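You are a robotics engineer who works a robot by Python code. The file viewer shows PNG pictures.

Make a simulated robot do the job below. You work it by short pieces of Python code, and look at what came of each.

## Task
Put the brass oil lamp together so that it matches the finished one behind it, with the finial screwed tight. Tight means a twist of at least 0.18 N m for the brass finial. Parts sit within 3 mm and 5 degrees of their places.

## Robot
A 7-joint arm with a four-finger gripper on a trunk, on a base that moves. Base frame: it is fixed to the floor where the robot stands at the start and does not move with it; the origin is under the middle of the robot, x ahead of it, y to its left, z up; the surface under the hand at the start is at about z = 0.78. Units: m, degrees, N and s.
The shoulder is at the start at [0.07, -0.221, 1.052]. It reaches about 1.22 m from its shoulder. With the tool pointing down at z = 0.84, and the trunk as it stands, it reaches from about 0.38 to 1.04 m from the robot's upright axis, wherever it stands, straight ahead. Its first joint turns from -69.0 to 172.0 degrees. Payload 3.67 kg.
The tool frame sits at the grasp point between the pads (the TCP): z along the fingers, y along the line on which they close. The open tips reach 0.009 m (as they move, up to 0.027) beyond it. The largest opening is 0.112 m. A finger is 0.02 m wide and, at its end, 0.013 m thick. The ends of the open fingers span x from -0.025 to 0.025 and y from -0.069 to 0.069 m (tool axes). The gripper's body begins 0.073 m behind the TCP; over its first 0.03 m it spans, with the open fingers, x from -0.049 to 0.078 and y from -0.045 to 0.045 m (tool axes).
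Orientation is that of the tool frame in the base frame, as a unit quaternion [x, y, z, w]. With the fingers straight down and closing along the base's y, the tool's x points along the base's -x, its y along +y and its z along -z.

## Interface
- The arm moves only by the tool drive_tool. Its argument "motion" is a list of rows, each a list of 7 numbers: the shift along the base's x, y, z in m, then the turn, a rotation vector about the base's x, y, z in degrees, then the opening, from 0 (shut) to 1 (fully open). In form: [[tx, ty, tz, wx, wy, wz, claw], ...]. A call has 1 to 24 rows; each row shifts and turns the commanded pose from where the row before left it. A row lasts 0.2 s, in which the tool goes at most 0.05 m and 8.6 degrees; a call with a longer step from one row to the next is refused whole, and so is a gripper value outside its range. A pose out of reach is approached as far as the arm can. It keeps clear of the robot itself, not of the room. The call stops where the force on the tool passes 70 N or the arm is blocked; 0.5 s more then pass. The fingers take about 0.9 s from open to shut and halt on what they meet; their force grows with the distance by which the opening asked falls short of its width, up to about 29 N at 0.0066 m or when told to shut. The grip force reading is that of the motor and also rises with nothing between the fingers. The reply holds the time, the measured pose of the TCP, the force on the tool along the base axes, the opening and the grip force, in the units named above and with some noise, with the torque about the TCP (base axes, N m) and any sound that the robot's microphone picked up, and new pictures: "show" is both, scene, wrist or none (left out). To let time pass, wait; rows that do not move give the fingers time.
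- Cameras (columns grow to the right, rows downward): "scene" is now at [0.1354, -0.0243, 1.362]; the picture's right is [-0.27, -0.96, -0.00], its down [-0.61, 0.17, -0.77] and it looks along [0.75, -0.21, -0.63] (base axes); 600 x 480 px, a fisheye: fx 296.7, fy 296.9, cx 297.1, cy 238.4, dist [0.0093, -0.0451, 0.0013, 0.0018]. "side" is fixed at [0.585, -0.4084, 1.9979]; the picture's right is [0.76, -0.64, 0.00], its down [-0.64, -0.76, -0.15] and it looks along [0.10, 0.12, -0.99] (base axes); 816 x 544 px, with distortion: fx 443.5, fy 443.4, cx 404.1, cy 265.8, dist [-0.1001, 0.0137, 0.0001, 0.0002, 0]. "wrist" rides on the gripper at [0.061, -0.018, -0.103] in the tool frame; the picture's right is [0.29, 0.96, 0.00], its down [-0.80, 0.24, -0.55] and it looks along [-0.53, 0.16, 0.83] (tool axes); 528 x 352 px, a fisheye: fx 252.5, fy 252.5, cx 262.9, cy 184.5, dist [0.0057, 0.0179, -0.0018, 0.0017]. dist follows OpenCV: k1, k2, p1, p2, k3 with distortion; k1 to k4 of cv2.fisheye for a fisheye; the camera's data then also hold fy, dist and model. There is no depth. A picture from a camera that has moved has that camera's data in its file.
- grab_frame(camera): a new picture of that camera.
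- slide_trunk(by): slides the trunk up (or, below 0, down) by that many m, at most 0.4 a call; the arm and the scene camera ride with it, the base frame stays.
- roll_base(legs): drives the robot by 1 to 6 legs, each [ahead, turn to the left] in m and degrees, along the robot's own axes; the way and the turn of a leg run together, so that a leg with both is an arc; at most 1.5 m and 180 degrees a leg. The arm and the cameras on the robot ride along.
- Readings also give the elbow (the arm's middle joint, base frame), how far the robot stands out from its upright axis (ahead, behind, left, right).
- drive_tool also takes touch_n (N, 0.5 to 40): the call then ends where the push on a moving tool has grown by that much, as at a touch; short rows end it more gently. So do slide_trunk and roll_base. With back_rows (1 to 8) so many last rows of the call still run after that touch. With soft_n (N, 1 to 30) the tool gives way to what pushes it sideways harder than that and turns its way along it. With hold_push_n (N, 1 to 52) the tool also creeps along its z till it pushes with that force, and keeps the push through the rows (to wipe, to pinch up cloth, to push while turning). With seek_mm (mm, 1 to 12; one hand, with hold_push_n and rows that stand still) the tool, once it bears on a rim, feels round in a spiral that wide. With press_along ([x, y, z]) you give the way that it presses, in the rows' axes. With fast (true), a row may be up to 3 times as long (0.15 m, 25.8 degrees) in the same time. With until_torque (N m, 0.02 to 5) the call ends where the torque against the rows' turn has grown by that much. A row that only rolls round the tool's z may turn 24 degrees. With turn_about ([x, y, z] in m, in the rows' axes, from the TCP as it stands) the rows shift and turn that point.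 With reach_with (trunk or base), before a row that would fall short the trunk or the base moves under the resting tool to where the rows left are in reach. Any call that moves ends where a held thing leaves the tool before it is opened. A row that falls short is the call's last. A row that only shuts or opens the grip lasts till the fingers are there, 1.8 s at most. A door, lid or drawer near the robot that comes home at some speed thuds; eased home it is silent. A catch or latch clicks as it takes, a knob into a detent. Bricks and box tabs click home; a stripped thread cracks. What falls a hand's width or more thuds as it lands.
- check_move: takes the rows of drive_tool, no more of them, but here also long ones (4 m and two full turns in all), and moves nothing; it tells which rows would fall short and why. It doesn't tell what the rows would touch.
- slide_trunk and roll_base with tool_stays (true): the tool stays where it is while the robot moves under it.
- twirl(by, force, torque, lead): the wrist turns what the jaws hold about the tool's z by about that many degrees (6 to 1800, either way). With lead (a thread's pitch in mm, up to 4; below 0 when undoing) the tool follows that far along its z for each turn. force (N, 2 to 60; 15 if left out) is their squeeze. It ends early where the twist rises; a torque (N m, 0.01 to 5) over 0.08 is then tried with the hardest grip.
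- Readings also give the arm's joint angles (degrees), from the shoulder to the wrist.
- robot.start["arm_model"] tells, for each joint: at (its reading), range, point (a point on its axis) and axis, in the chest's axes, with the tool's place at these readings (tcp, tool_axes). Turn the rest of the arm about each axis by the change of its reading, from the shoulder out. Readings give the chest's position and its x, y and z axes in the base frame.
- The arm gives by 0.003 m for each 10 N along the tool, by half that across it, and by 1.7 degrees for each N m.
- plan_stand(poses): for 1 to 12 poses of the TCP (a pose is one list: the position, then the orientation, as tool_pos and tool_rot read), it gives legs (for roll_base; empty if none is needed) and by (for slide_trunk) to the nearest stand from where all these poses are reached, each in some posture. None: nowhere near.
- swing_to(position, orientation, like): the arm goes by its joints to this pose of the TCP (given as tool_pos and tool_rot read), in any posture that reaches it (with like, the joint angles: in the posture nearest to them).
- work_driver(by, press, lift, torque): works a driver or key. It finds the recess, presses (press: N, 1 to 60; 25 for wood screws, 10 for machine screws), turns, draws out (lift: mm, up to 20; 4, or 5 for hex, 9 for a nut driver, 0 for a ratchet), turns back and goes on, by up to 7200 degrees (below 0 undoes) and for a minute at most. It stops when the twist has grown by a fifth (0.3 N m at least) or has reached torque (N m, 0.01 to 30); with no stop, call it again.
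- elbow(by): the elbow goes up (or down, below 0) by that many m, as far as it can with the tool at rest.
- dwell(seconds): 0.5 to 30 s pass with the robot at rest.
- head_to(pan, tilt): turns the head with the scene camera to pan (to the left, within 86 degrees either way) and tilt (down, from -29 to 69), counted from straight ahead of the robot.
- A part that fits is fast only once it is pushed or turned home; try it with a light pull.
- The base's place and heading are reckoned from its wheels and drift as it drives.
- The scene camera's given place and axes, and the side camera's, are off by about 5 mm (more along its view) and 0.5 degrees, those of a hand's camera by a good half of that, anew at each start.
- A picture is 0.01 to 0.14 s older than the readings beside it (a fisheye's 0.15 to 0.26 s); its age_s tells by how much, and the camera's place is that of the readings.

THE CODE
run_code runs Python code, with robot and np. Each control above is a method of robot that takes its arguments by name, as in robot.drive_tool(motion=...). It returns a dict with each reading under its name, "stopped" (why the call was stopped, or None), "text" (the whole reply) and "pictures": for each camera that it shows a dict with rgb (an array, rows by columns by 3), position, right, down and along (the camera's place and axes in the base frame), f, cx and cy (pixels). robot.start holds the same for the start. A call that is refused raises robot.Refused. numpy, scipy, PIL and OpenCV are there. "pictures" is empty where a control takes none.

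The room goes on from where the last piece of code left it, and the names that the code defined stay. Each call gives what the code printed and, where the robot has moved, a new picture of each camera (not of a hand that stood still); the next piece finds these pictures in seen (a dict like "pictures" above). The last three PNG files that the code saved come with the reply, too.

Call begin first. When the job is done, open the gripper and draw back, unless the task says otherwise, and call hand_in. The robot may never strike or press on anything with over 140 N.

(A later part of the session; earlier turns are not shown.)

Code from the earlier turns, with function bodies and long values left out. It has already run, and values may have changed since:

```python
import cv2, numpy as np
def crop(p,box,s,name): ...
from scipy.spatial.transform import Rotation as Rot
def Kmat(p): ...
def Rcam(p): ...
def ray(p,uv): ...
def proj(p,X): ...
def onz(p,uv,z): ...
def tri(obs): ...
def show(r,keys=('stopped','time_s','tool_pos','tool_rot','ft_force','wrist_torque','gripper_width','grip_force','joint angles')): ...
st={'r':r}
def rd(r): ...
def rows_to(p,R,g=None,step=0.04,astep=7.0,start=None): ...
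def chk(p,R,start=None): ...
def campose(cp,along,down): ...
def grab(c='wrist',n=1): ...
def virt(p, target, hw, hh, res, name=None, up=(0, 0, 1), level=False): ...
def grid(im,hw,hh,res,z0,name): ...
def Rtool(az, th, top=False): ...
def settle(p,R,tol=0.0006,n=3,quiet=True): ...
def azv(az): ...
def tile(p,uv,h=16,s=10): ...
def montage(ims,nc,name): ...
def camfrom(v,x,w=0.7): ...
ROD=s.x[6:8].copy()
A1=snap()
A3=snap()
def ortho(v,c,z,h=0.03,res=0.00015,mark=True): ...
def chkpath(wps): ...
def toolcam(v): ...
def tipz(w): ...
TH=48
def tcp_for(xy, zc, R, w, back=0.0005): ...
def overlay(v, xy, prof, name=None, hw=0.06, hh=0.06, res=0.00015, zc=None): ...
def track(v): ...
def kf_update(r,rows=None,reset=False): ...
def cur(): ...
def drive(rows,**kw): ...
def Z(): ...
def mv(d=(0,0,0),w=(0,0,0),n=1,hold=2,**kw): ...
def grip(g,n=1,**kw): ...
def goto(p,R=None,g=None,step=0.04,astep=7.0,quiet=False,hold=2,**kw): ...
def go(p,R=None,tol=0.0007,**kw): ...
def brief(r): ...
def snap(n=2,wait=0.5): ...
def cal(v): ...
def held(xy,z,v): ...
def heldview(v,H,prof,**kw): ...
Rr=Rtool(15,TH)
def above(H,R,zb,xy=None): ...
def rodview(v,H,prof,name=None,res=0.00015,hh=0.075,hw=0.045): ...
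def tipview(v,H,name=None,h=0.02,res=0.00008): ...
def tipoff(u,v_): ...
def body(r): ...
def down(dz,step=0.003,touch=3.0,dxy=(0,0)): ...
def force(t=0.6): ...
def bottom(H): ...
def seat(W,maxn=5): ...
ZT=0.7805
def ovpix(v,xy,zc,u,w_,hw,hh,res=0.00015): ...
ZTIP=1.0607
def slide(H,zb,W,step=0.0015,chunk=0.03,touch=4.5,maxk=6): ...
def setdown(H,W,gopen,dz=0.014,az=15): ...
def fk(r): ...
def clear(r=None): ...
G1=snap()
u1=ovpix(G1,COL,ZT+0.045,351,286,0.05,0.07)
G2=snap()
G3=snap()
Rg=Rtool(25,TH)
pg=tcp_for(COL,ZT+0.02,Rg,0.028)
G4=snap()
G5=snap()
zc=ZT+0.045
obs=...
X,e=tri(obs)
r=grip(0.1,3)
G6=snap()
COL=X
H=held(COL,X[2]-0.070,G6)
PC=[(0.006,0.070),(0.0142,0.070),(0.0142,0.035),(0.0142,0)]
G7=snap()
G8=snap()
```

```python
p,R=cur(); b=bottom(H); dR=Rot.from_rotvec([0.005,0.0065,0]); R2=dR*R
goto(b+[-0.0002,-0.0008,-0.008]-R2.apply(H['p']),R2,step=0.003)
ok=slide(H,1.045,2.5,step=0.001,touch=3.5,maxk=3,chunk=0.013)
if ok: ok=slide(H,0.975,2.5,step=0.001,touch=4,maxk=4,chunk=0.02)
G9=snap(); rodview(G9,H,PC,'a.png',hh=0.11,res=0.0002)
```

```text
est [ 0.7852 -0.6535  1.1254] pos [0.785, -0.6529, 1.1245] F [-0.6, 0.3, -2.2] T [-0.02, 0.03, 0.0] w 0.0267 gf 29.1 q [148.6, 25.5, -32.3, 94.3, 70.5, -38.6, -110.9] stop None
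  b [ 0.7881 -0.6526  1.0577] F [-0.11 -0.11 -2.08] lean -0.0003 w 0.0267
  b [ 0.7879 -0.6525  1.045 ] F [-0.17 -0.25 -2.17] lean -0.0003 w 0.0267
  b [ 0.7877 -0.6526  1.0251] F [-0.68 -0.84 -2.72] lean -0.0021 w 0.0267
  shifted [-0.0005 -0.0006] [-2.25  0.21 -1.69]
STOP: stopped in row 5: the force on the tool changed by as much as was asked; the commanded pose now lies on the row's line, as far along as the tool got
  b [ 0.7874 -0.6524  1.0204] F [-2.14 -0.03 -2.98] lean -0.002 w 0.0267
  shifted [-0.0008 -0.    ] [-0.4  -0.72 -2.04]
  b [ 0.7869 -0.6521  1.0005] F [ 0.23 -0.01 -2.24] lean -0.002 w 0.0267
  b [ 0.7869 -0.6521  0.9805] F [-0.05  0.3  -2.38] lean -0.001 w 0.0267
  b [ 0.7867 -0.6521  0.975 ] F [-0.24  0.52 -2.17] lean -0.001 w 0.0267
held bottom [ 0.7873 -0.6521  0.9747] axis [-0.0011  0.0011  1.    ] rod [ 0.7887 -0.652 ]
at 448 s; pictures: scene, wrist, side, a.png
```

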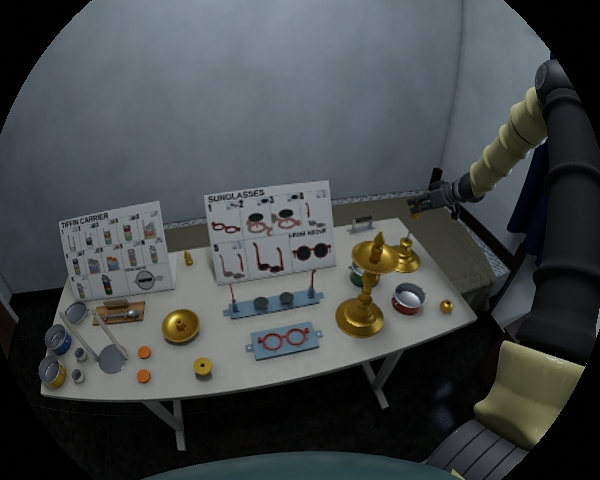

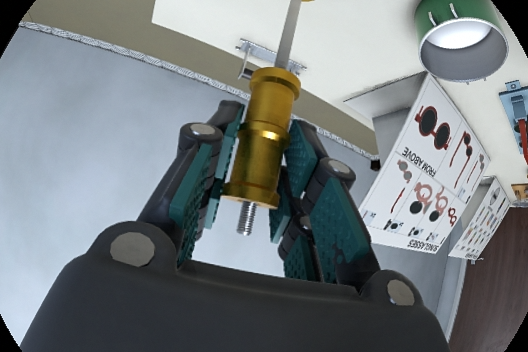

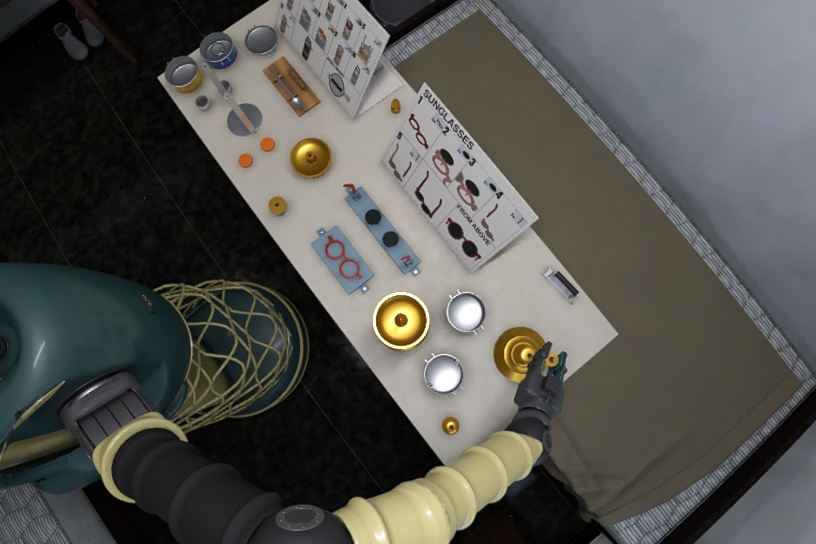

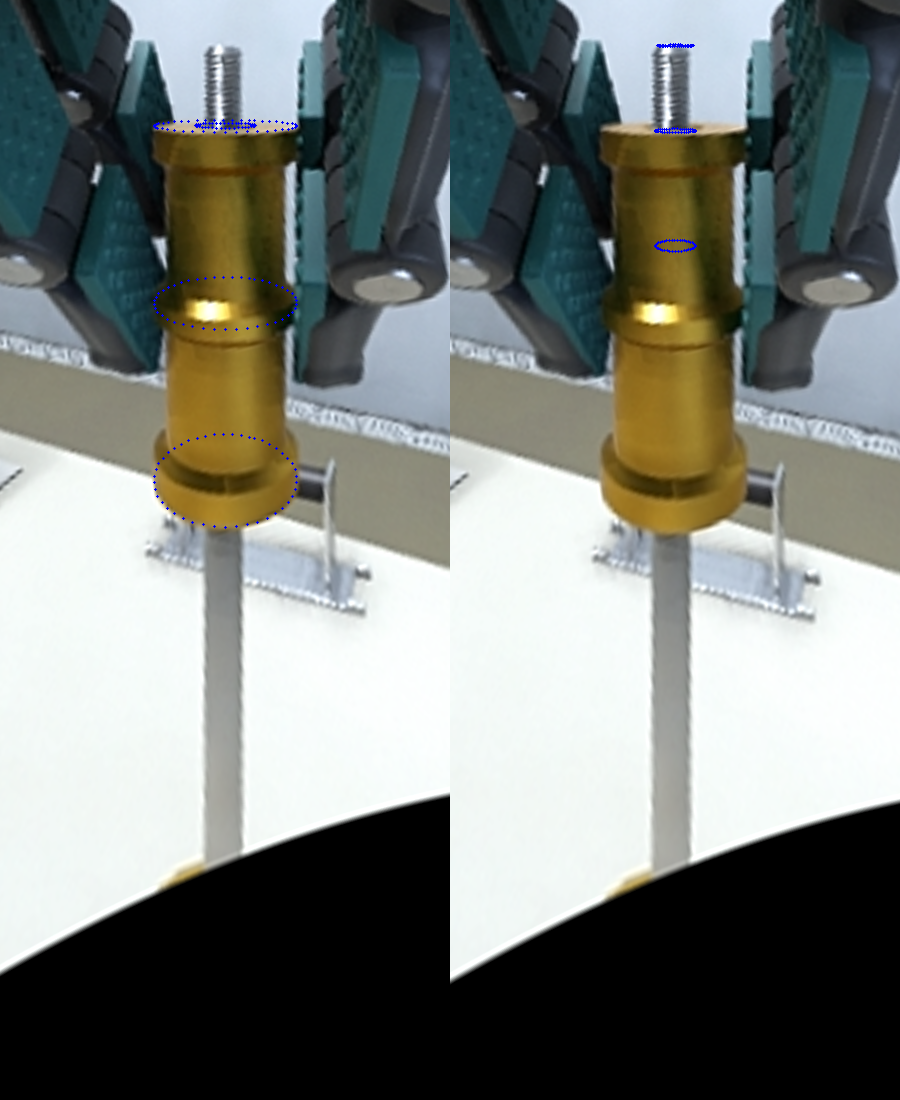

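```python
ok=slide(H,0.879,2.4)
if ok and setdown(H,2.4,0.55):
    p,R=cur(); back=-np.r_[azv(15),0]
    goto(p+back*0.075+[0,0,0.01],R,step=0.01)
G10=snap(); overlay(G10,ROD,[(0.0293,0.811),(0.014,0.872),(0.014,0.942)],'a.png',hw=0.07,hh=0.1,res=0.0002);
```

```text
b [ 0.7869 -0.6519  0.9452] F [ 0.61 -1.67 -2.26] lean -0.0008 w 0.0267
  shifted [ 0.0003 -0.0008] [-0.1  -0.11 -2.18]
  b [ 0.7874 -0.6527  0.9151] F [ 0.13  0.96 -2.38] lean -0.0006 w 0.0267
  shifted [0.0001 0.0008] [ 0.35 -0.28 -2.3 ]
  b [ 0.7876 -0.6521  0.8851] F [-0.23  0.05 -2.31] lean -0.001 w 0.0267
  b [ 0.7875 -0.6521  0.879 ] F [-0.13  0.24 -2.28] lean -0.001 w 0.0267
STOP: stopped in row 14: the force on the tool changed by as much as was asked; the commanded pose now lies on the row's line, as far along as the tool got
[ 0.7873 -0.6535  0.8707] [-0.78  0.03 -0.71]
seat [ 0.7873 -0.6535  0.8707] [-0.72  0.2  -0.44]
est [ 0.7846 -0.6538  0.9259] pos [0.7844, -0.6534, 0.9258] F [-0.1, 0.1, -0.4] T [0.02, 0.03, 0.0] w 0.0615 gf 0.1 q [136.2, 41.3, -18.5, 93.1, 81.3, -27.8, -134.8] stop None
est [ 0.7119 -0.6729  0.9357] pos [0.7113, -0.6721, 0.9352] F [-1.0, 0.1, 0.4] T [-0.02, 0.0, 0.03] w 0.0615 gf 0.0 q [144.8, 44.3, -26.1, 100.0, 80.6, -28.6, -139.9] stop None
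at 476 s; pictures: scene, wrist, side, a.png
```

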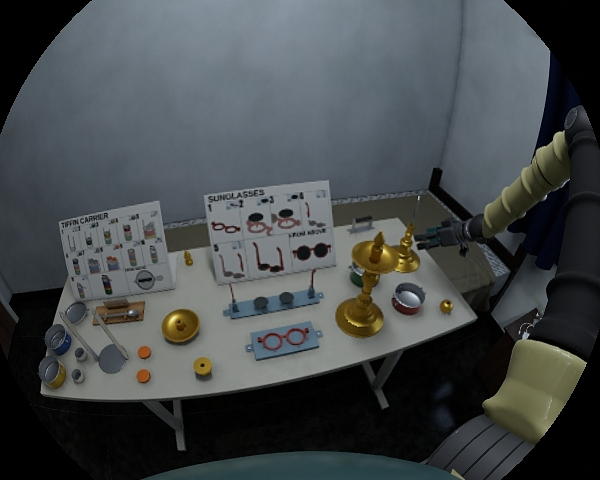

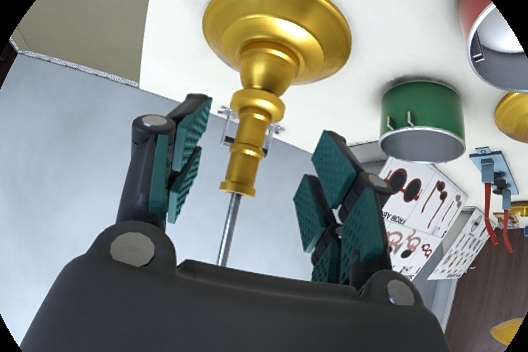

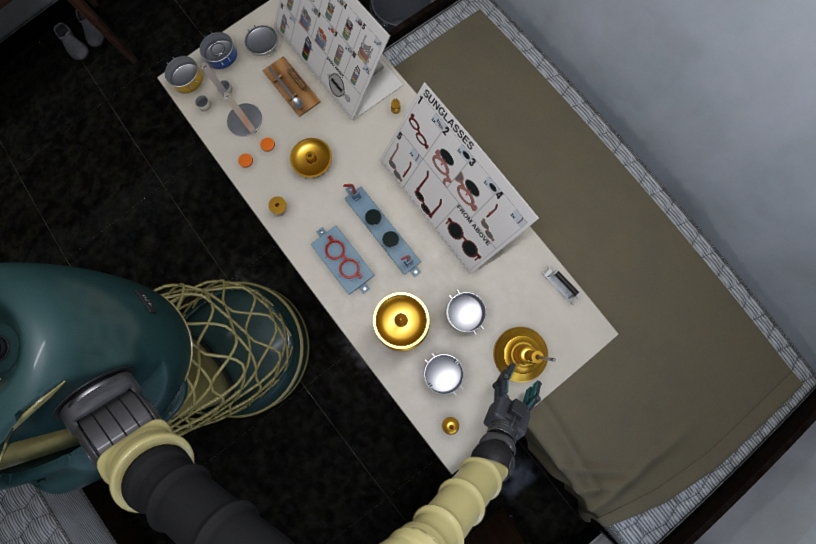

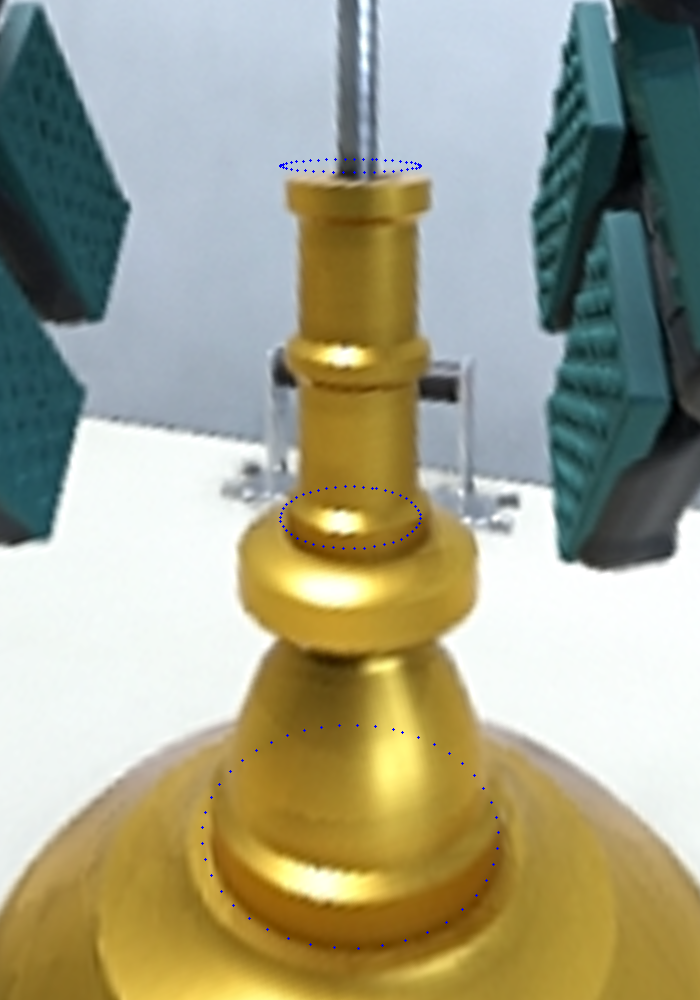

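```python
Rg=Rtool(5,TH); BALL=np.array([0.519,-0.6684,0.8165])
pg=tcp_for(BALL,ZT+0.004,Rg,0.046); print(pg)
print(chkpath([(pg+[0,0,0.1],Rg),(pg,Rg)]))
goto(pg+[0,0,0.11],Rg,g=0.62,step=0.02,astep=3); clear()
go(pg+[0,0,0.06],Rg,step=0.01); K1=snap()
go(pg+[0,0,0.03],Rg,step=0.01); K2=snap(); clear()
PBL=[(0.006,0.036),(0.023,0.018),(0.012,0)]
montage([overlay(v,BALL,[(a,ZT+b) for a,b in PBL],hw=0.04,hh=0.045) for v in (K1,K2)],2,'a.png')
```

```text
[ 0.5181 -0.6685  0.8194]
(3, 'every row is in reach')
est [ 0.5182 -0.6686  0.9309] pos [0.5184, -0.6688, 0.9326] F [-0.5, -0.1, 0.9] T [-0.04, -0.01, -0.01] w 0.0692 gf 0.2 q [148.2, 35.1, -48.7, 121.4, 105.8, -46.8, -162.0] stop None
clear: fore-rod 0.437 hand-rod 0.338 fore-lamp 0.381 upper-lamp 0.488 elbow [0.3071, -0.5432, 1.5421] chest [-0.0011, -0.001, 1.2053]
est [ 0.5184 -0.6684  0.8797] pos [0.5192, -0.6681, 0.8804] F [-0.8, -0.3, 0.2] T [0.02, -0.02, 0.01] w 0.0692 gf 0.1 q [143.3, 39.8, -45.2, 119.3, 109.5, -47.5, -167.1] stop None
est [ 0.5178 -0.6687  0.8495] pos [0.5168, -0.6696, 0.8499] F [0.3, 0.2, -0.6] T [0.03, -0.02, 0.0] w 0.0692 gf 0.1 q [140.3, 42.6, -43.0, 118.0, 111.5, -48.4, -170.4] stop None
clear: fore-rod 0.439 hand-rod 0.34 fore-lamp 0.381 upper-lamp 0.459 elbow [0.3254, -0.5904, 1.4696] chest [-0.0008, -0.0009, 1.2053]
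at 484 s; pictures: scene, wrist, side, a.png
```

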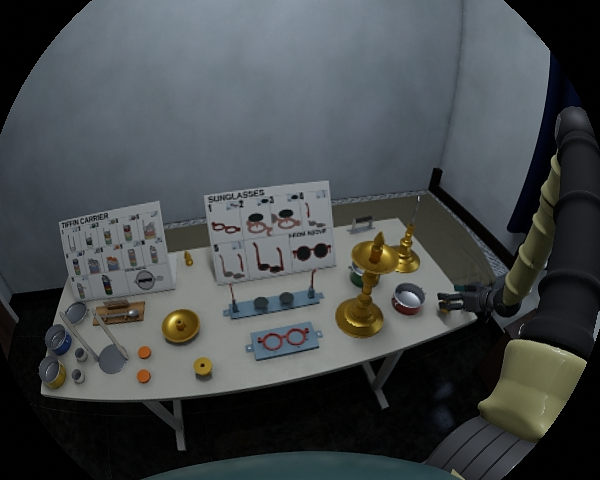

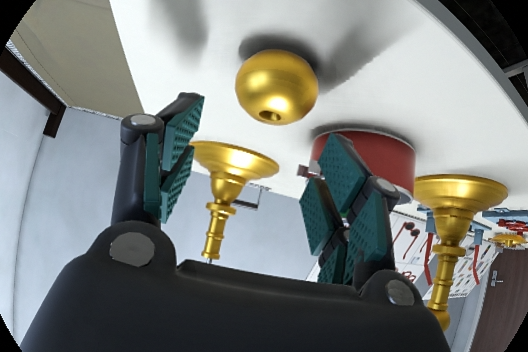

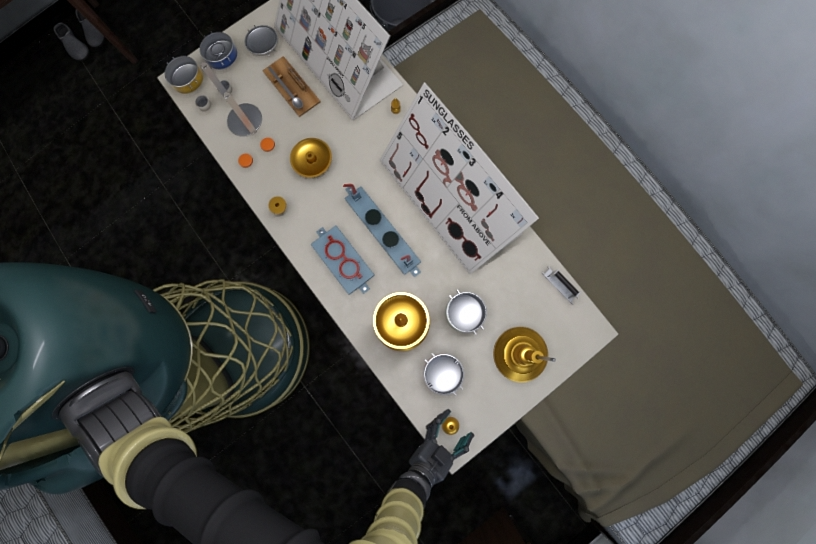

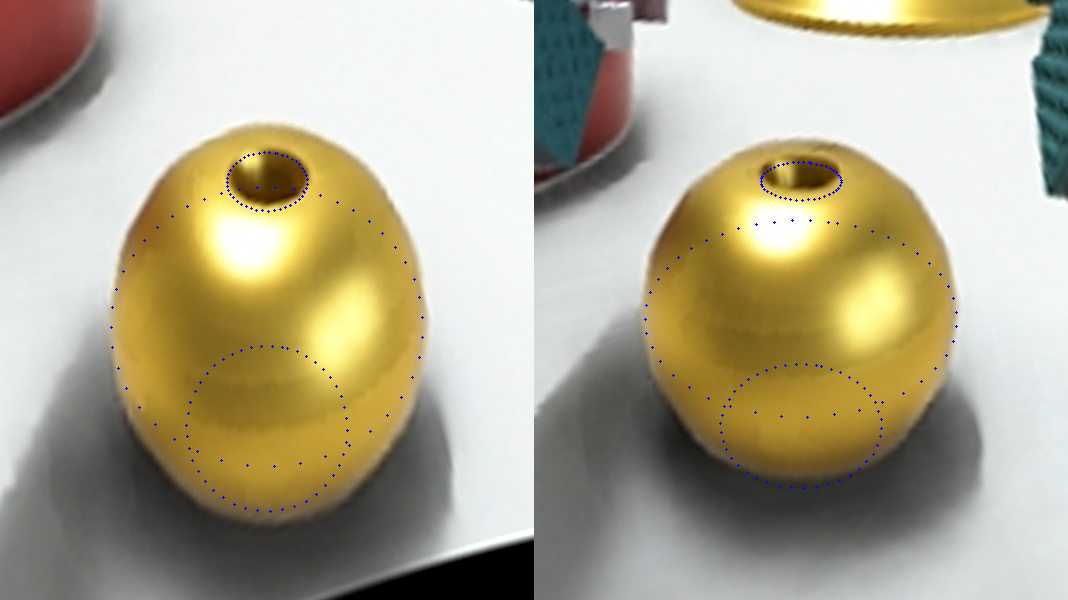

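```python
zc=ZT+0.018
X,e=tri([(cal(K1),ovpix(K1,BALL,zc,268,177,0.04,0.045)),(cal(K2),ovpix(K2,BALL,zc,267,173,0.04,0.045)),(cal(A1),(285.5,8)),(cal(A3),(273.5,114))]);print(X,e)
X,e=tri([(cal(K1),ovpix(K1,BALL,zc,268,177,0.04,0.045)),(cal(K2),ovpix(K2,BALL,zc,267,173,0.04,0.045))]);print(X,e)
BALL=np.array([0.5188,-0.6685,0.8177])
Rg=Rtool(-5,TH); pg=tcp_for(BALL,ZT+0.005,Rg,0.046)
go(pg+[0,0,0.03],Rg,g=0.56,astep=2)
go(pg,Rg,step=0.005); K3=snap()
PBL=[(0.006,0.037),(0.023,0.0185),(0.012,0)]
overlay(K3,BALL,[(a,ZT+b) for a,b in PBL],'a.png',hw=0.05,hh=0.045);
```

```text
[ 0.5203 -0.6683  0.8165] [array([-0.1,  0.5]), array([-0.1, -0.9]), array([ 0.7, -0.4]), array([-0.6,  0.5])]
[ 0.5168 -0.669   0.8186] [array([0.1, 0. ]), array([-0.1, -0. ])]
est [ 0.5175 -0.6685  0.8503] pos [0.5161, -0.669, 0.8497] F [-0.8, 0.5, 0.1] T [0.0, 0.02, -0.04] w 0.0622 gf 0.0 q [132.8, 34.8, -42.8, 121.3, 125.0, -55.4, -166.7] stop None
est [ 0.518  -0.6683  0.8205] pos [0.5185, -0.6678, 0.8211] F [0.0, 1.1, 0.2] T [-0.01, 0.0, 0.02] w 0.0622 gf 0.1 q [121.1, 28.7, -42.6, 119.7, 129.0, -64.9, -160.6] stop None
at 487 s; pictures: scene, wrist, side, a.png
```

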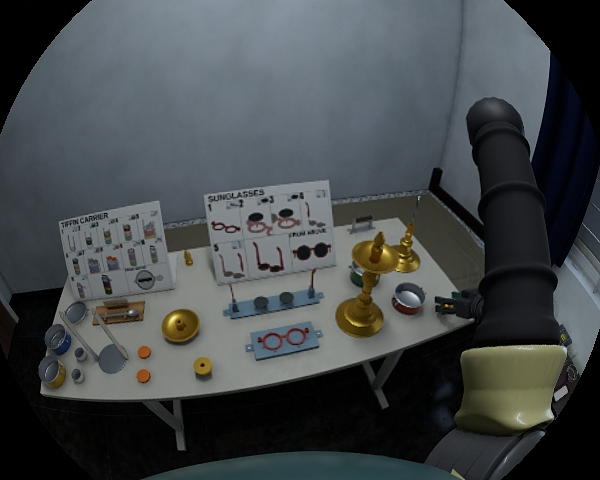

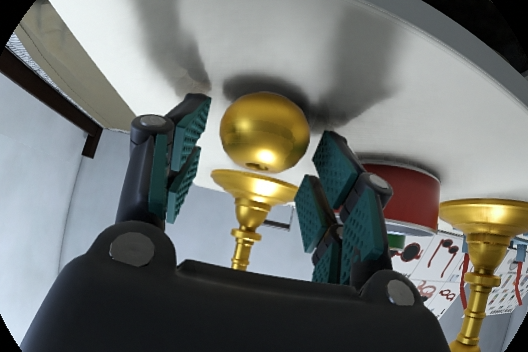

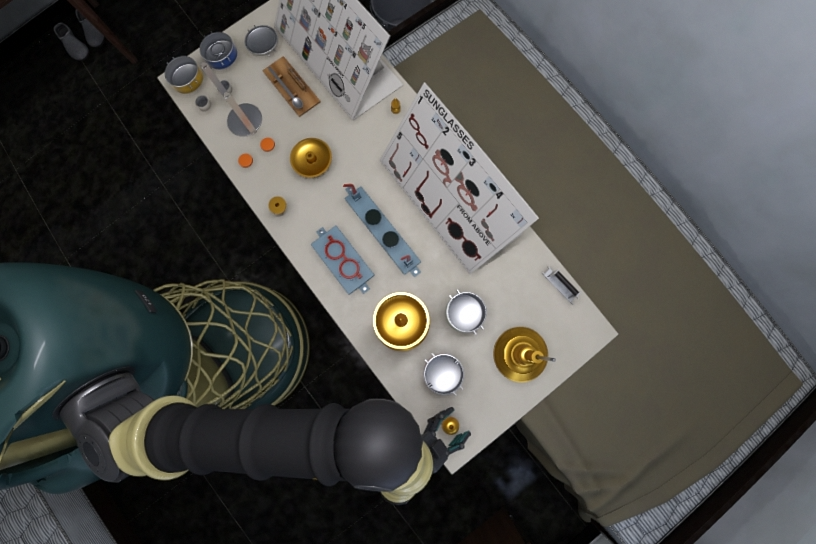

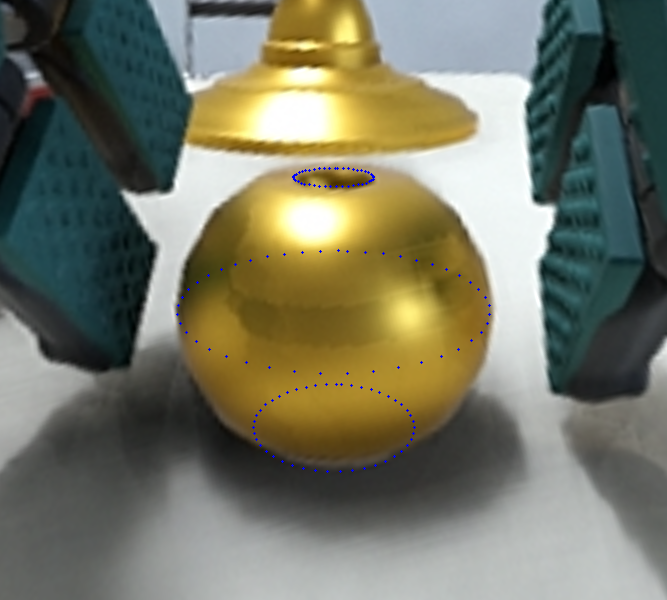

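```python
grip(0.45,2); r=grip(0.25,3); brief(r)
K4=snap(); H=held(BALL+[0,-0.0002,0],ZT+0.0005,K4); print(H)
PBL=[(0.006,0.0365),(0.0232,0.0183),(0.012,0)]
mv((0,0,0.01),n=5); mv((0,0,0.04),n=5); K5=snap(); brief(st['r']); print(force(1.5))
montage([heldview(v,H,PBL,hw=0.04,hh=0.04) for v in (K4,K5)],2,'a.png')
```

```text
est [ 0.5182 -0.6681  0.8205] pos [0.5189, -0.668, 0.8199] F [0.1, -0.7, 1.8] T [-0.02, 0.01, 0.01] w 0.046 gf 28.7 q [121.1, 28.7, -42.5, 119.7, 129.1, -64.9, -160.7] stop None
{'p': array([ 0.0287, -0.0006,  0.0266]), 'ax': array([-0.7433, -0.0013, -0.6689])}
est [ 0.518  -0.6681  0.8704] pos [0.5174, -0.6678, 0.8706] F [-0.3, 0.4, -2.9] T [0.01, 0.03, 0.0] w 0.046 gf 28.6 q [126.3, 25.6, -46.8, 122.3, 125.7, -64.0, -157.3] stop None
[ 0.06  0.07 -2.1 ]
at 495 s; pictures: scene, wrist, side, a.png
```

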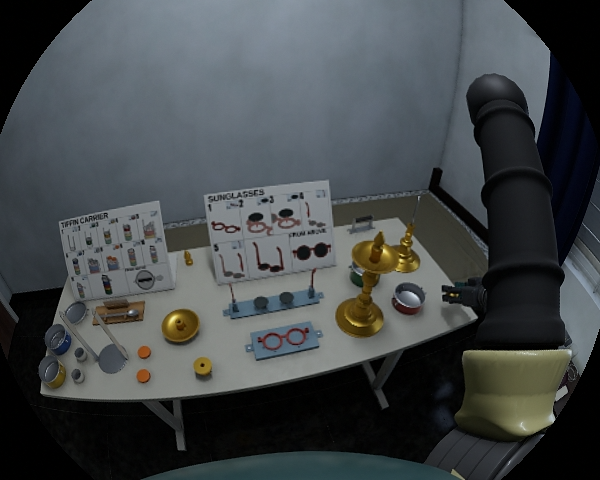

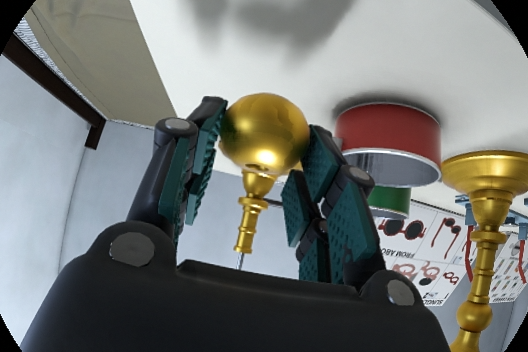

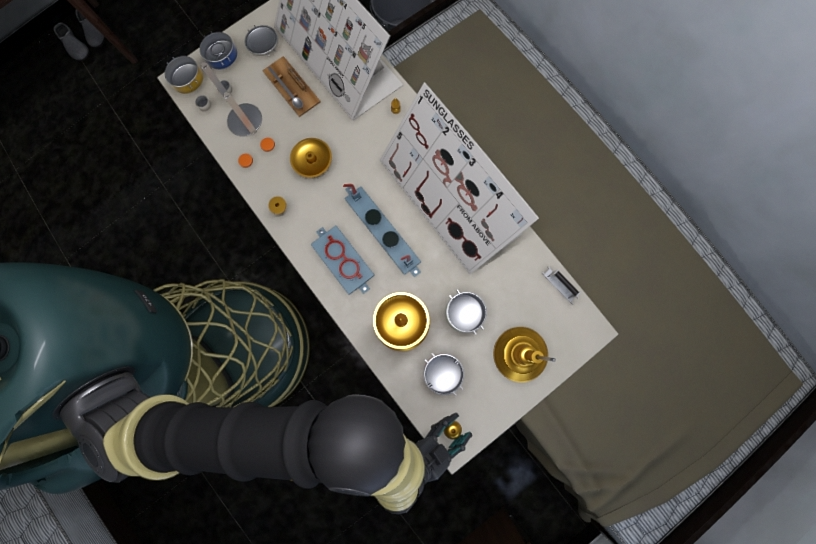

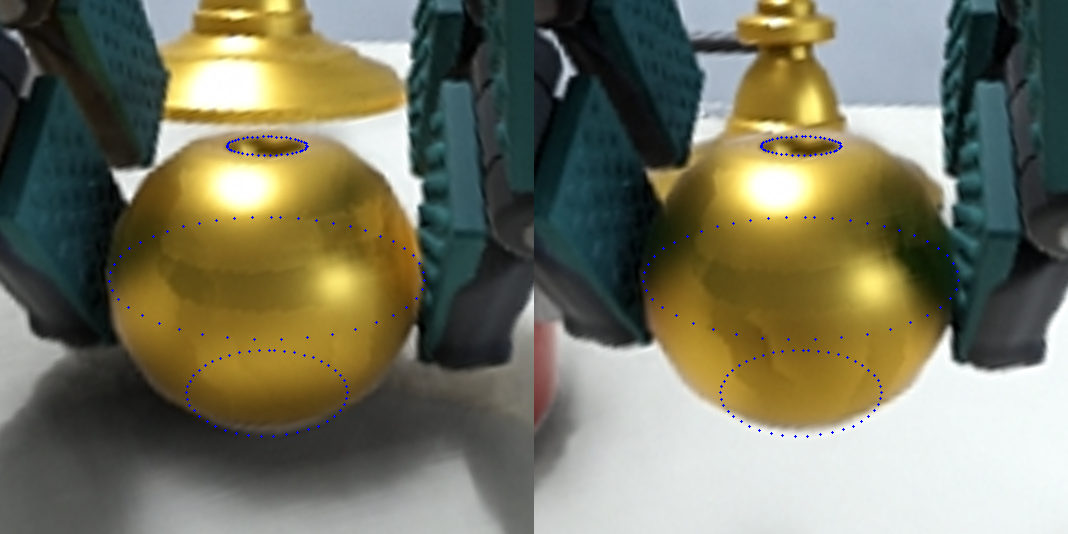

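```python
H=held(BALL+[0.001,-0.0003,0],ZT+0.0005,K4)
goto([0.56,-0.68,1.15],Rtool(5,TH),step=0.02,astep=3); clear()
go(above(H,Rr,ZTIP+0.05),Rr,step=0.015); clear()
go(above(H,Rr,ZTIP+0.018,ROD+[-0.0008,-0.0004]),Rr,step=0.005)
K6=snap(); tipview(K6,H,'b.png'); rodview(K6,H,PBL,'a.png',hh=0.06)
```

```text
est [ 0.5595 -0.68    1.1497] pos [0.5589, -0.6801, 1.1493] F [0.3, 0.0, -2.2] T [0.0, -0.03, 0.02] w 0.046 gf 28.2 q [145.9, 9.0, -63.0, 117.5, 93.5, -64.6, -128.5] stop None
clear: fore-rod 0.462 hand-rod 0.333 fore-lamp 0.41 upper-lamp 0.495 elbow [0.3668, -0.3335, 1.6149] chest [-0.0006, -0.0015, 1.2053]
est [ 0.7874 -0.6522  1.1499] pos [0.7882, -0.6528, 1.1499] F [0.6, -0.8, -2.2] T [0.02, 0.0, -0.01] w 0.046 gf 28.2 q [135.1, 8.4, -50.6, 93.9, 92.5, -62.0, -113.5] stop None
clear: fore-rod 0.291 hand-rod 0.164 fore-lamp 0.34 upper-lamp 0.436 elbow [0.4459, -0.326, 1.5523] chest [-0.0004, -0.0019, 1.2057]
est [ 0.7862 -0.6519  1.118 ] pos [0.7861, -0.6509, 1.1183] F [0.0, 0.4, -2.3] T [0.04, 0.01, 0.02] w 0.046 gf 28.7 q [133.4, 9.4, -49.3, 94.7, 94.6, -61.1, -116.5] stop None
held bottom [ 0.788  -0.6519  1.0788] axis [-0.0033  0.0002  1.    ] rod [ 0.7887 -0.652 ]
at 505 s; pictures: scene, wrist, side, b.png, a.png
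```

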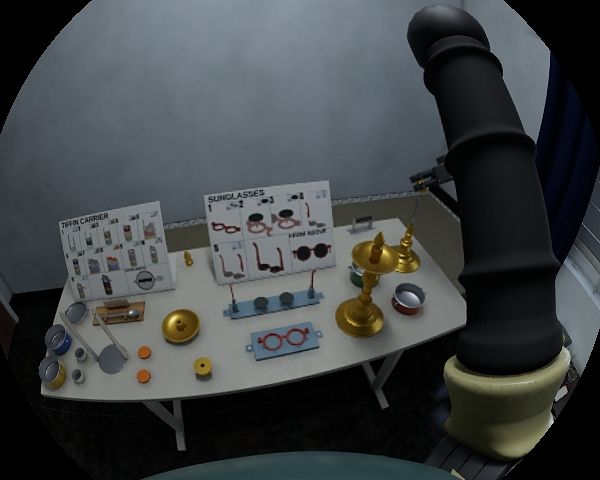

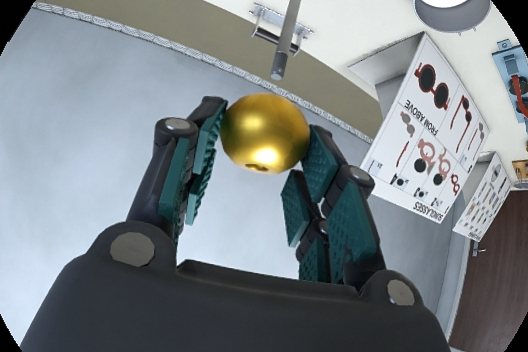

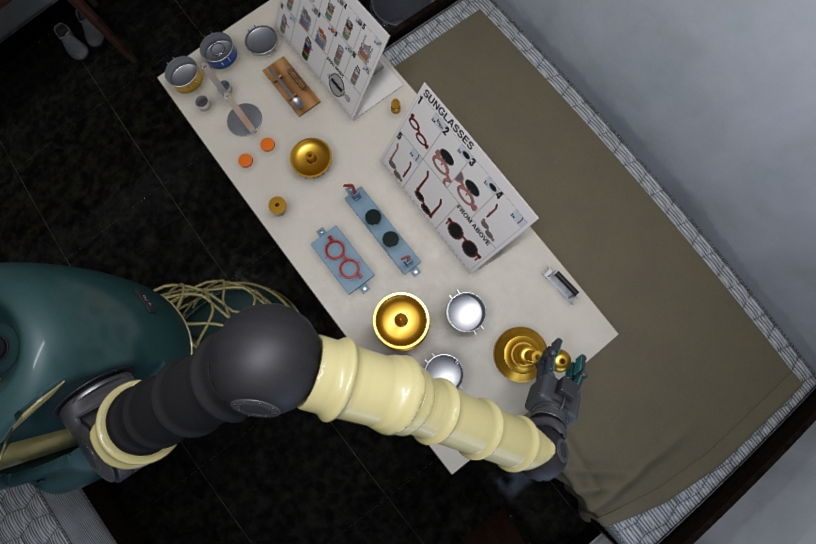

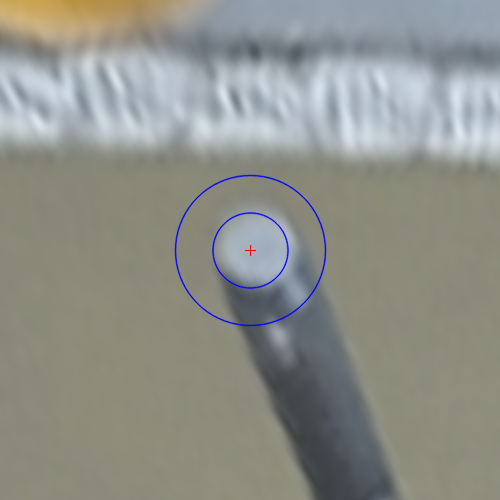

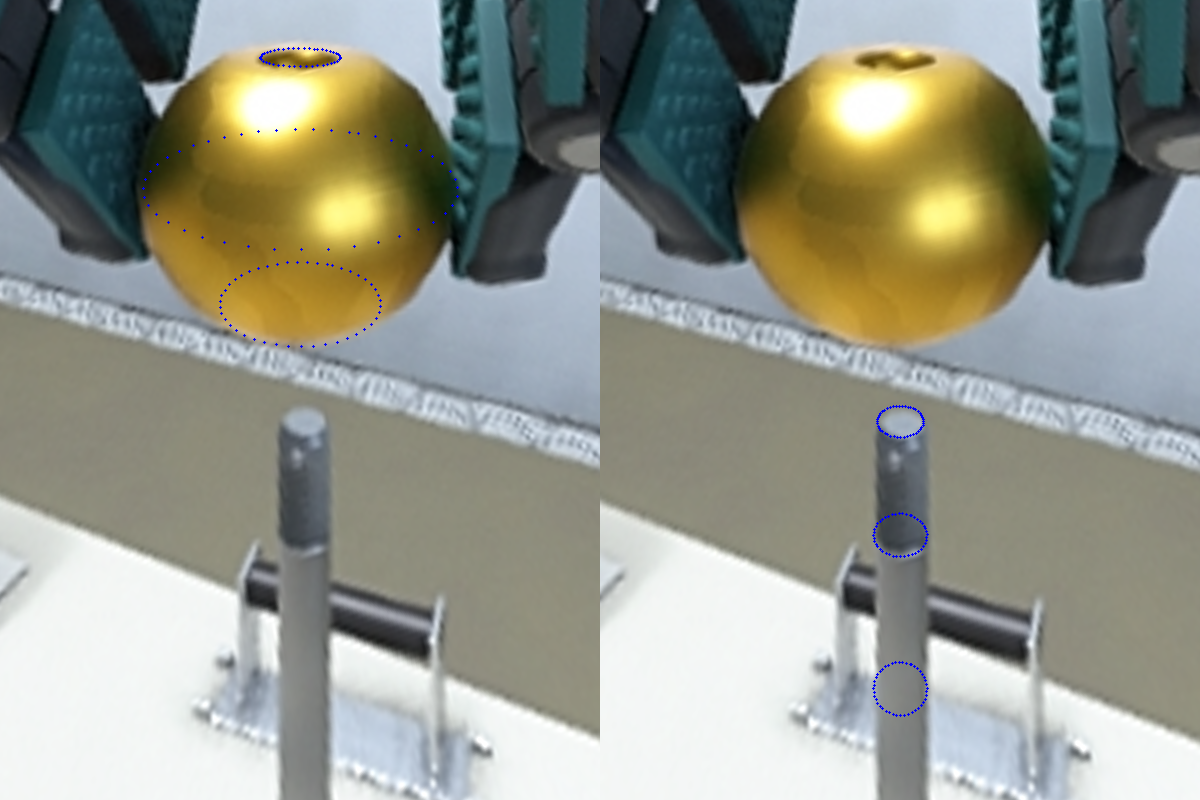

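```python
mv((0,-0.0006,-0.008),n=3)
ok=slide(H,1.045,2.1,step=0.001,touch=3.5,maxk=3,chunk=0.013)
if ok: ok=slide(H,1.005,2.1,step=0.001,touch=4,maxk=4,chunk=0.02)
if ok: ok=slide(H,0.949,2.1)
clear(); K7=snap(); rodview(K7,H,PBL,'a.png',hh=0.07)
```

```text
b [ 0.7877 -0.6527  1.0576] F [ 0.1   0.17 -2.19] lean -0.0017 w 0.046
  b [ 0.7878 -0.6528  1.0449] F [-0.14  0.27 -2.22] lean -0.0017 w 0.046
  b [ 0.7877 -0.6526  1.0249] F [ 0.7  -0.17 -2.47] lean -0.0001 w 0.046
  b [ 0.7877 -0.6527  1.0049] F [ 0.56 -0.1  -1.97] lean -0.0005 w 0.046
  b [ 0.7878 -0.6529  0.9748] F [ 1.23  1.45 -1.72] lean -0.0003 w 0.046
  shifted [0.0005 0.0006] [ 0.09 -0.06 -2.29]
  b [ 0.7883 -0.6525  0.949 ] F [-0.01  0.11 -2.04] lean -0.0005 w 0.046
clear: fore-rod 0.183 hand-rod 0.068 fore-lamp 0.25 upper-lamp 0.359 elbow [0.4922, -0.3713, 1.4682] chest [0.0003, -0.0005, 1.205]
held bottom [ 0.7888 -0.6523  0.9486] axis [-0.0038 -0.0003  1.    ] rod [ 0.7887 -0.652 ]
at 535 s; pictures: scene, wrist, side, a.png
```

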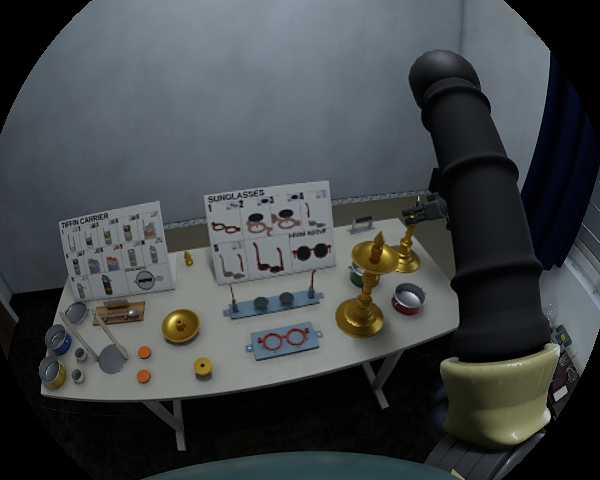

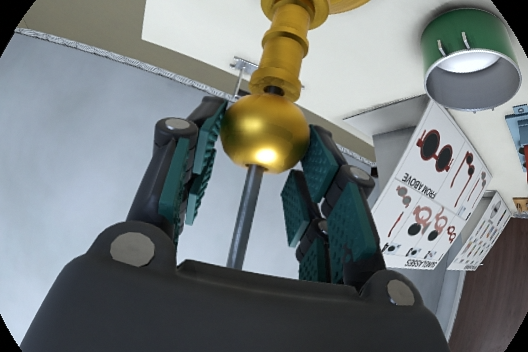

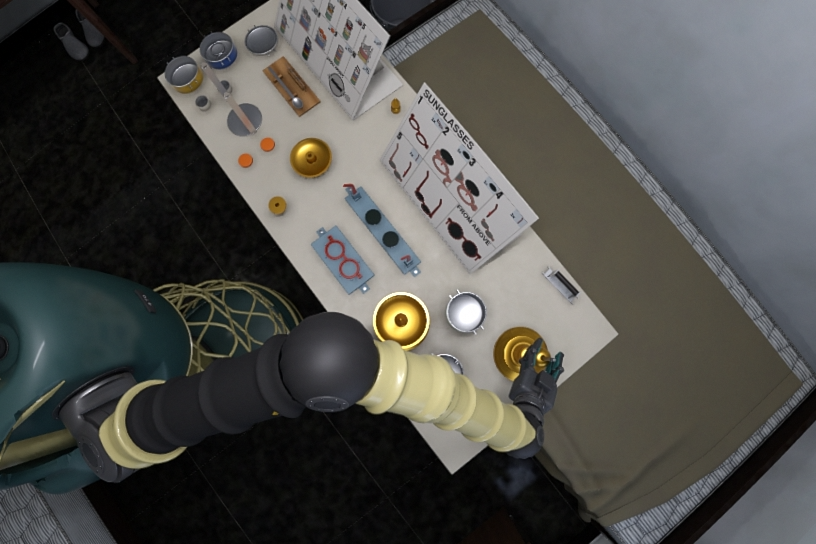

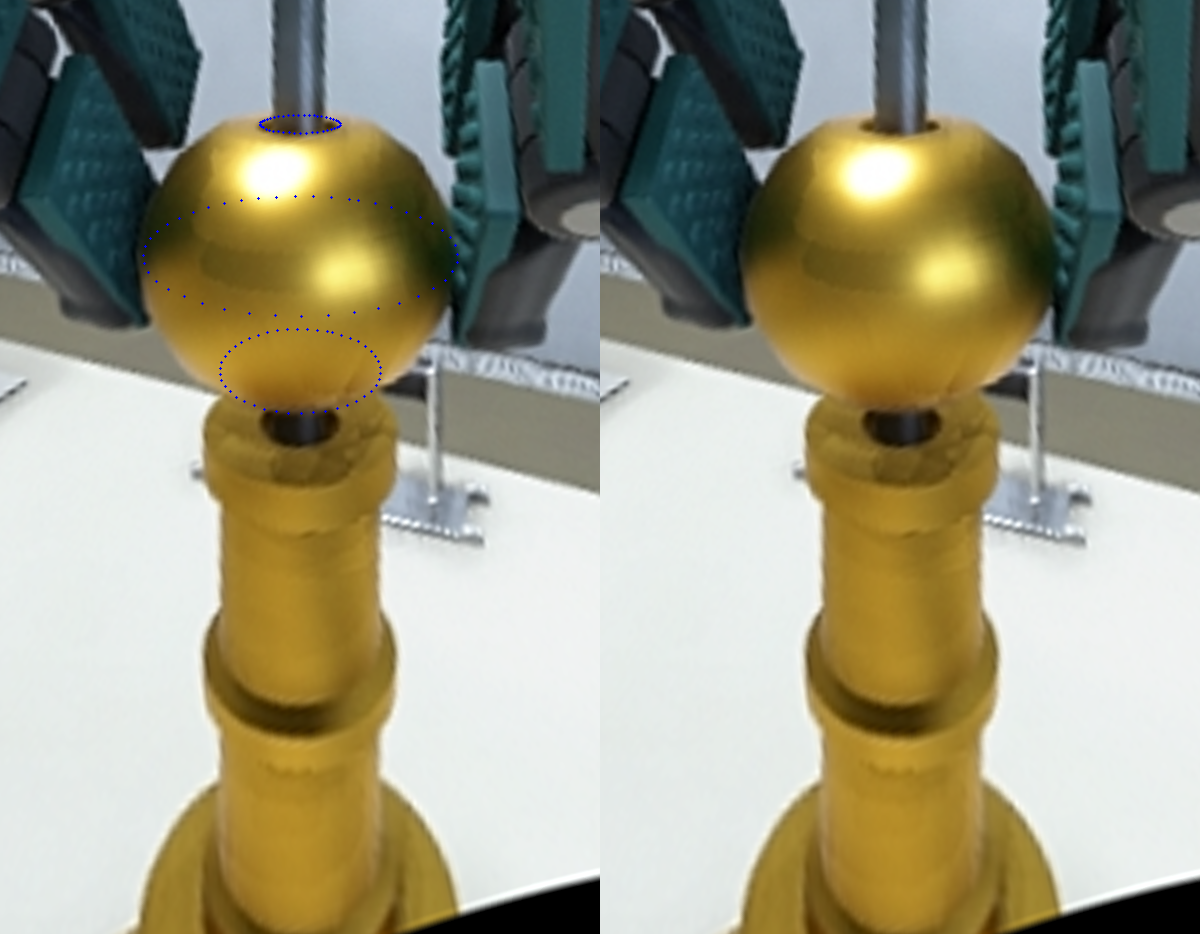

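```python
if setdown(H,2.1,0.65):
    p,R=cur(); back=-np.r_[azv(15),0]
    goto(p+back*0.075+[0,0,0.01],R,step=0.01)
K8=snap(); overlay(K8,ROD,[(0.014,0.872),(0.014,0.940),(0.006,0.9765)],'a.png',hw=0.07,hh=0.1,res=0.0002);
FUN=np.array([0.5397,0.0954,0.8165])
for az in (50,70,85):
    Rg=Rtool(az,TH); pg=tcp_for(FUN,ZT+0.018,Rg,0.05)
    print(az,chkpath([([0.70,-0.67,1.2],Rr),([0.78,-0.3,1.21],Rtool(az*0.6,TH)),([0.68,0.08,1.15],Rg),(pg+[0,0,0.1],Rg),(pg,Rg)]))
```

```text
STOP: stopped in row 15: the force on the tool changed by as much as was asked; the commanded pose now lies on the row's line, as far along as the tool got
[ 0.7881 -0.6533  0.9396] [-0.33  0.15 -0.79]
seat [ 0.7881 -0.6533  0.9391] [-0.55 -0.09 -0.84]
est [ 0.786  -0.6526  0.9784] pos [0.7856, -0.6523, 0.9784] F [0.0, 1.0, 0.4] T [0.01, 0.03, 0.02] w 0.0732 gf 0.1 q [124.4, 14.6, -43.0, 94.2, 103.5, -58.5, -127.9] stop None
est [ 0.7139 -0.672   0.9884] pos [0.7146, -0.672, 0.9884] F [0.4, -0.7, -0.3] T [0.0, -0.04, -0.01] w 0.0732 gf 0.1 q [128.4, 16.7, -46.5, 100.8, 101.8, -61.5, -133.5] stop None
50 (14, 'every row is in reach')
70 (14, 'every row is in reach')
85 (14, 'every row is in reach')
at 546 s; pictures: scene, wrist, side, a.png
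```

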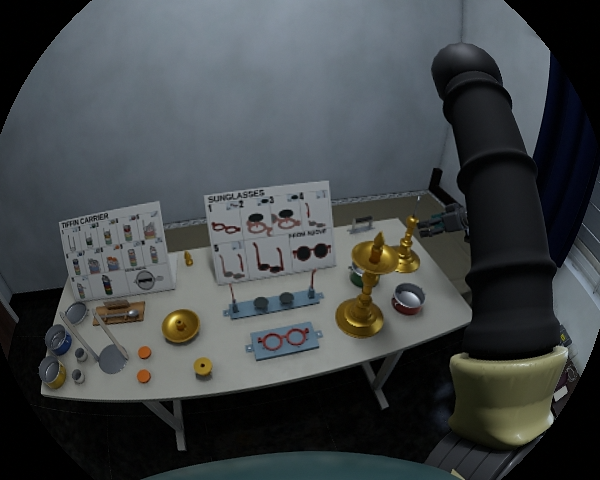

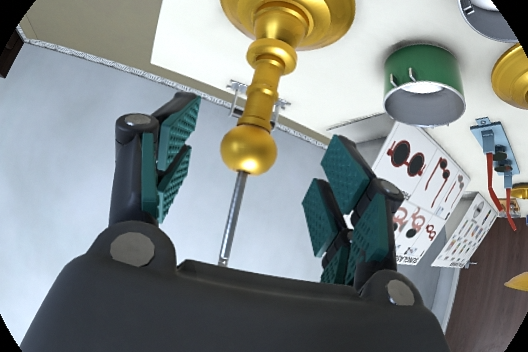

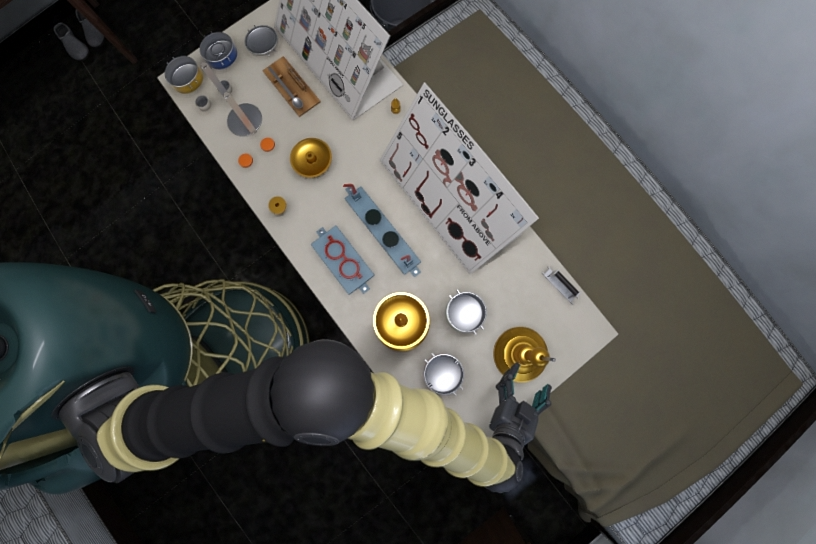

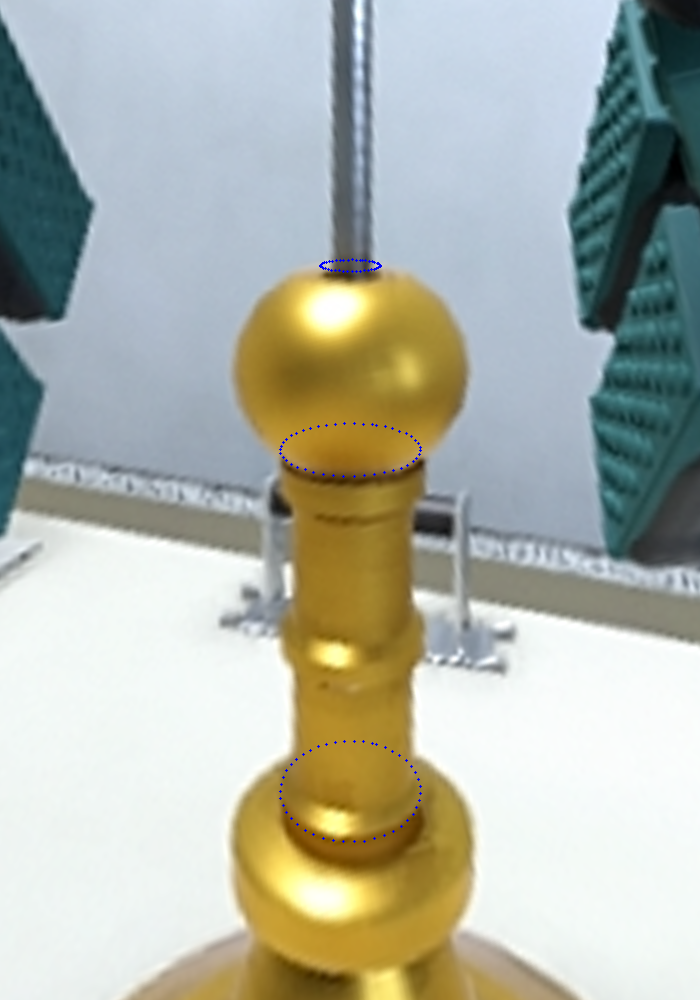

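```python
Rg=Rtool(65,TH); pg=tcp_for(FUN,ZT+0.018,Rg,0.05)
goto([0.70,-0.67,1.2],Rr,step=0.03); clear()
goto([0.78,-0.3,1.22],Rtool(40,TH),step=0.03,astep=4); clear()
goto([0.68,0.08,1.18],Rg,step=0.03,astep=4); clear()
goto(pg+[0,0,0.14],Rg,step=0.02); clear()
go(pg+[0,0,0.06],Rg,step=0.01); L1=snap(); clear()
go(pg+[0,0,0.03],Rg,step=0.01); L2=snap(); clear()
PF=[(0.006,0.036),(0.0255,0.036),(0.0255,0.030),(0.0135,0)]
montage([overlay(v,FUN,[(a,ZT+b) for a,b in PF],hw=0.04,hh=0.05) for v in (L1,L2)],2,'a.png')
```

```text
est [ 0.6996 -0.6691  1.2008] pos [0.6992, -0.6681, 1.2017] F [0.8, 0.1, 0.2] T [0.02, -0.04, 0.01] w 0.0732 gf 0.1 q [141.5, 7.2, -57.3, 100.8, 88.3, -67.2, -115.8] stop None
clear: fore-rod 0.386 hand-rod 0.255 fore-lamp 0.395 upper-lamp 0.474 elbow [0.4018, -0.3176, 1.5933] chest [-0.0005, -0.0007, 1.2052]
est [ 0.7811 -0.3     1.2203] pos [0.7822, -0.3, 1.2205] F [0.0, 0.3, -0.8] T [-0.01, -0.01, 0.0] w 0.0732 gf 0.1 q [149.7, -11.5, -32.3, 109.8, 87.8, -62.4, -116.6] stop None
clear: fore-rod 0.417 hand-rod 0.384 fore-lamp 0.264 upper-lamp 0.529 elbow [0.3563, -0.1387, 1.635] chest [-0.0007, -0.0005, 1.2059]
est [0.6804 0.0805 1.1807] pos [0.6808, 0.0809, 1.1814] F [0.0, -0.5, 0.9] T [-0.02, 0.02, 0.01] w 0.0732 gf 0.1 q [159.5, -7.5, 13.6, 118.5, 85.6, -36.1, -121.3] stop None
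clear: fore-rod 0.667 hand-rod 0.667 fore-lamp 0.38 upper-lamp 0.55 elbow [0.2826, -0.1475, 1.6756] chest [-0.0001, 0.0001, 1.2046]
est [0.5394 0.0943 0.9719] pos [0.5394, 0.0938, 0.9709] F [-0.1, 0.3, 0.1] T [0.0, -0.02, 0.03] w 0.0732 gf 0.0 q [114.4, 30.4, 51.7, 136.3, 26.6, 29.2, -98.2] stop None
clear: fore-rod 0.45 hand-rod 0.68 fore-lamp 0.202 upper-lamp 0.29 elbow [0.5033, -0.4617, 1.3745] chest [-0.0001, -0.0004, 1.205]
est [0.5396 0.095  0.8925] pos [0.5398, 0.0953, 0.8912] F [0.3, -0.8, 0.0] T [0.0, 0.0, 0.04] w 0.0732 gf 0.1 q [103.7, 30.4, 51.6, 133.4, 17.8, 32.3, -98.2] stop None
clear: fore-rod 0.381 hand-rod 0.677 fore-lamp 0.128 upper-lamp 0.211 elbow [0.5271, -0.4594, 1.2935] chest [0.0, -0.0011, 1.2056]
est [0.5393 0.095  0.863 ] pos [0.5389, 0.0952, 0.8628] F [0.0, -0.6, 0.0] T [0.05, -0.01, -0.02] w 0.0732 gf 0.0 q [100.2, 30.2, 51.2, 132.0, 14.2, 32.9, -97.7] stop None
clear: fore-rod 0.363 hand-rod 0.678 fore-lamp 0.103 upper-lamp 0.185 elbow [0.5321, -0.4572, 1.2693] chest [0.0, -0.001, 1.2056]
at 566 s; pictures: scene, wrist, side, a.png
```

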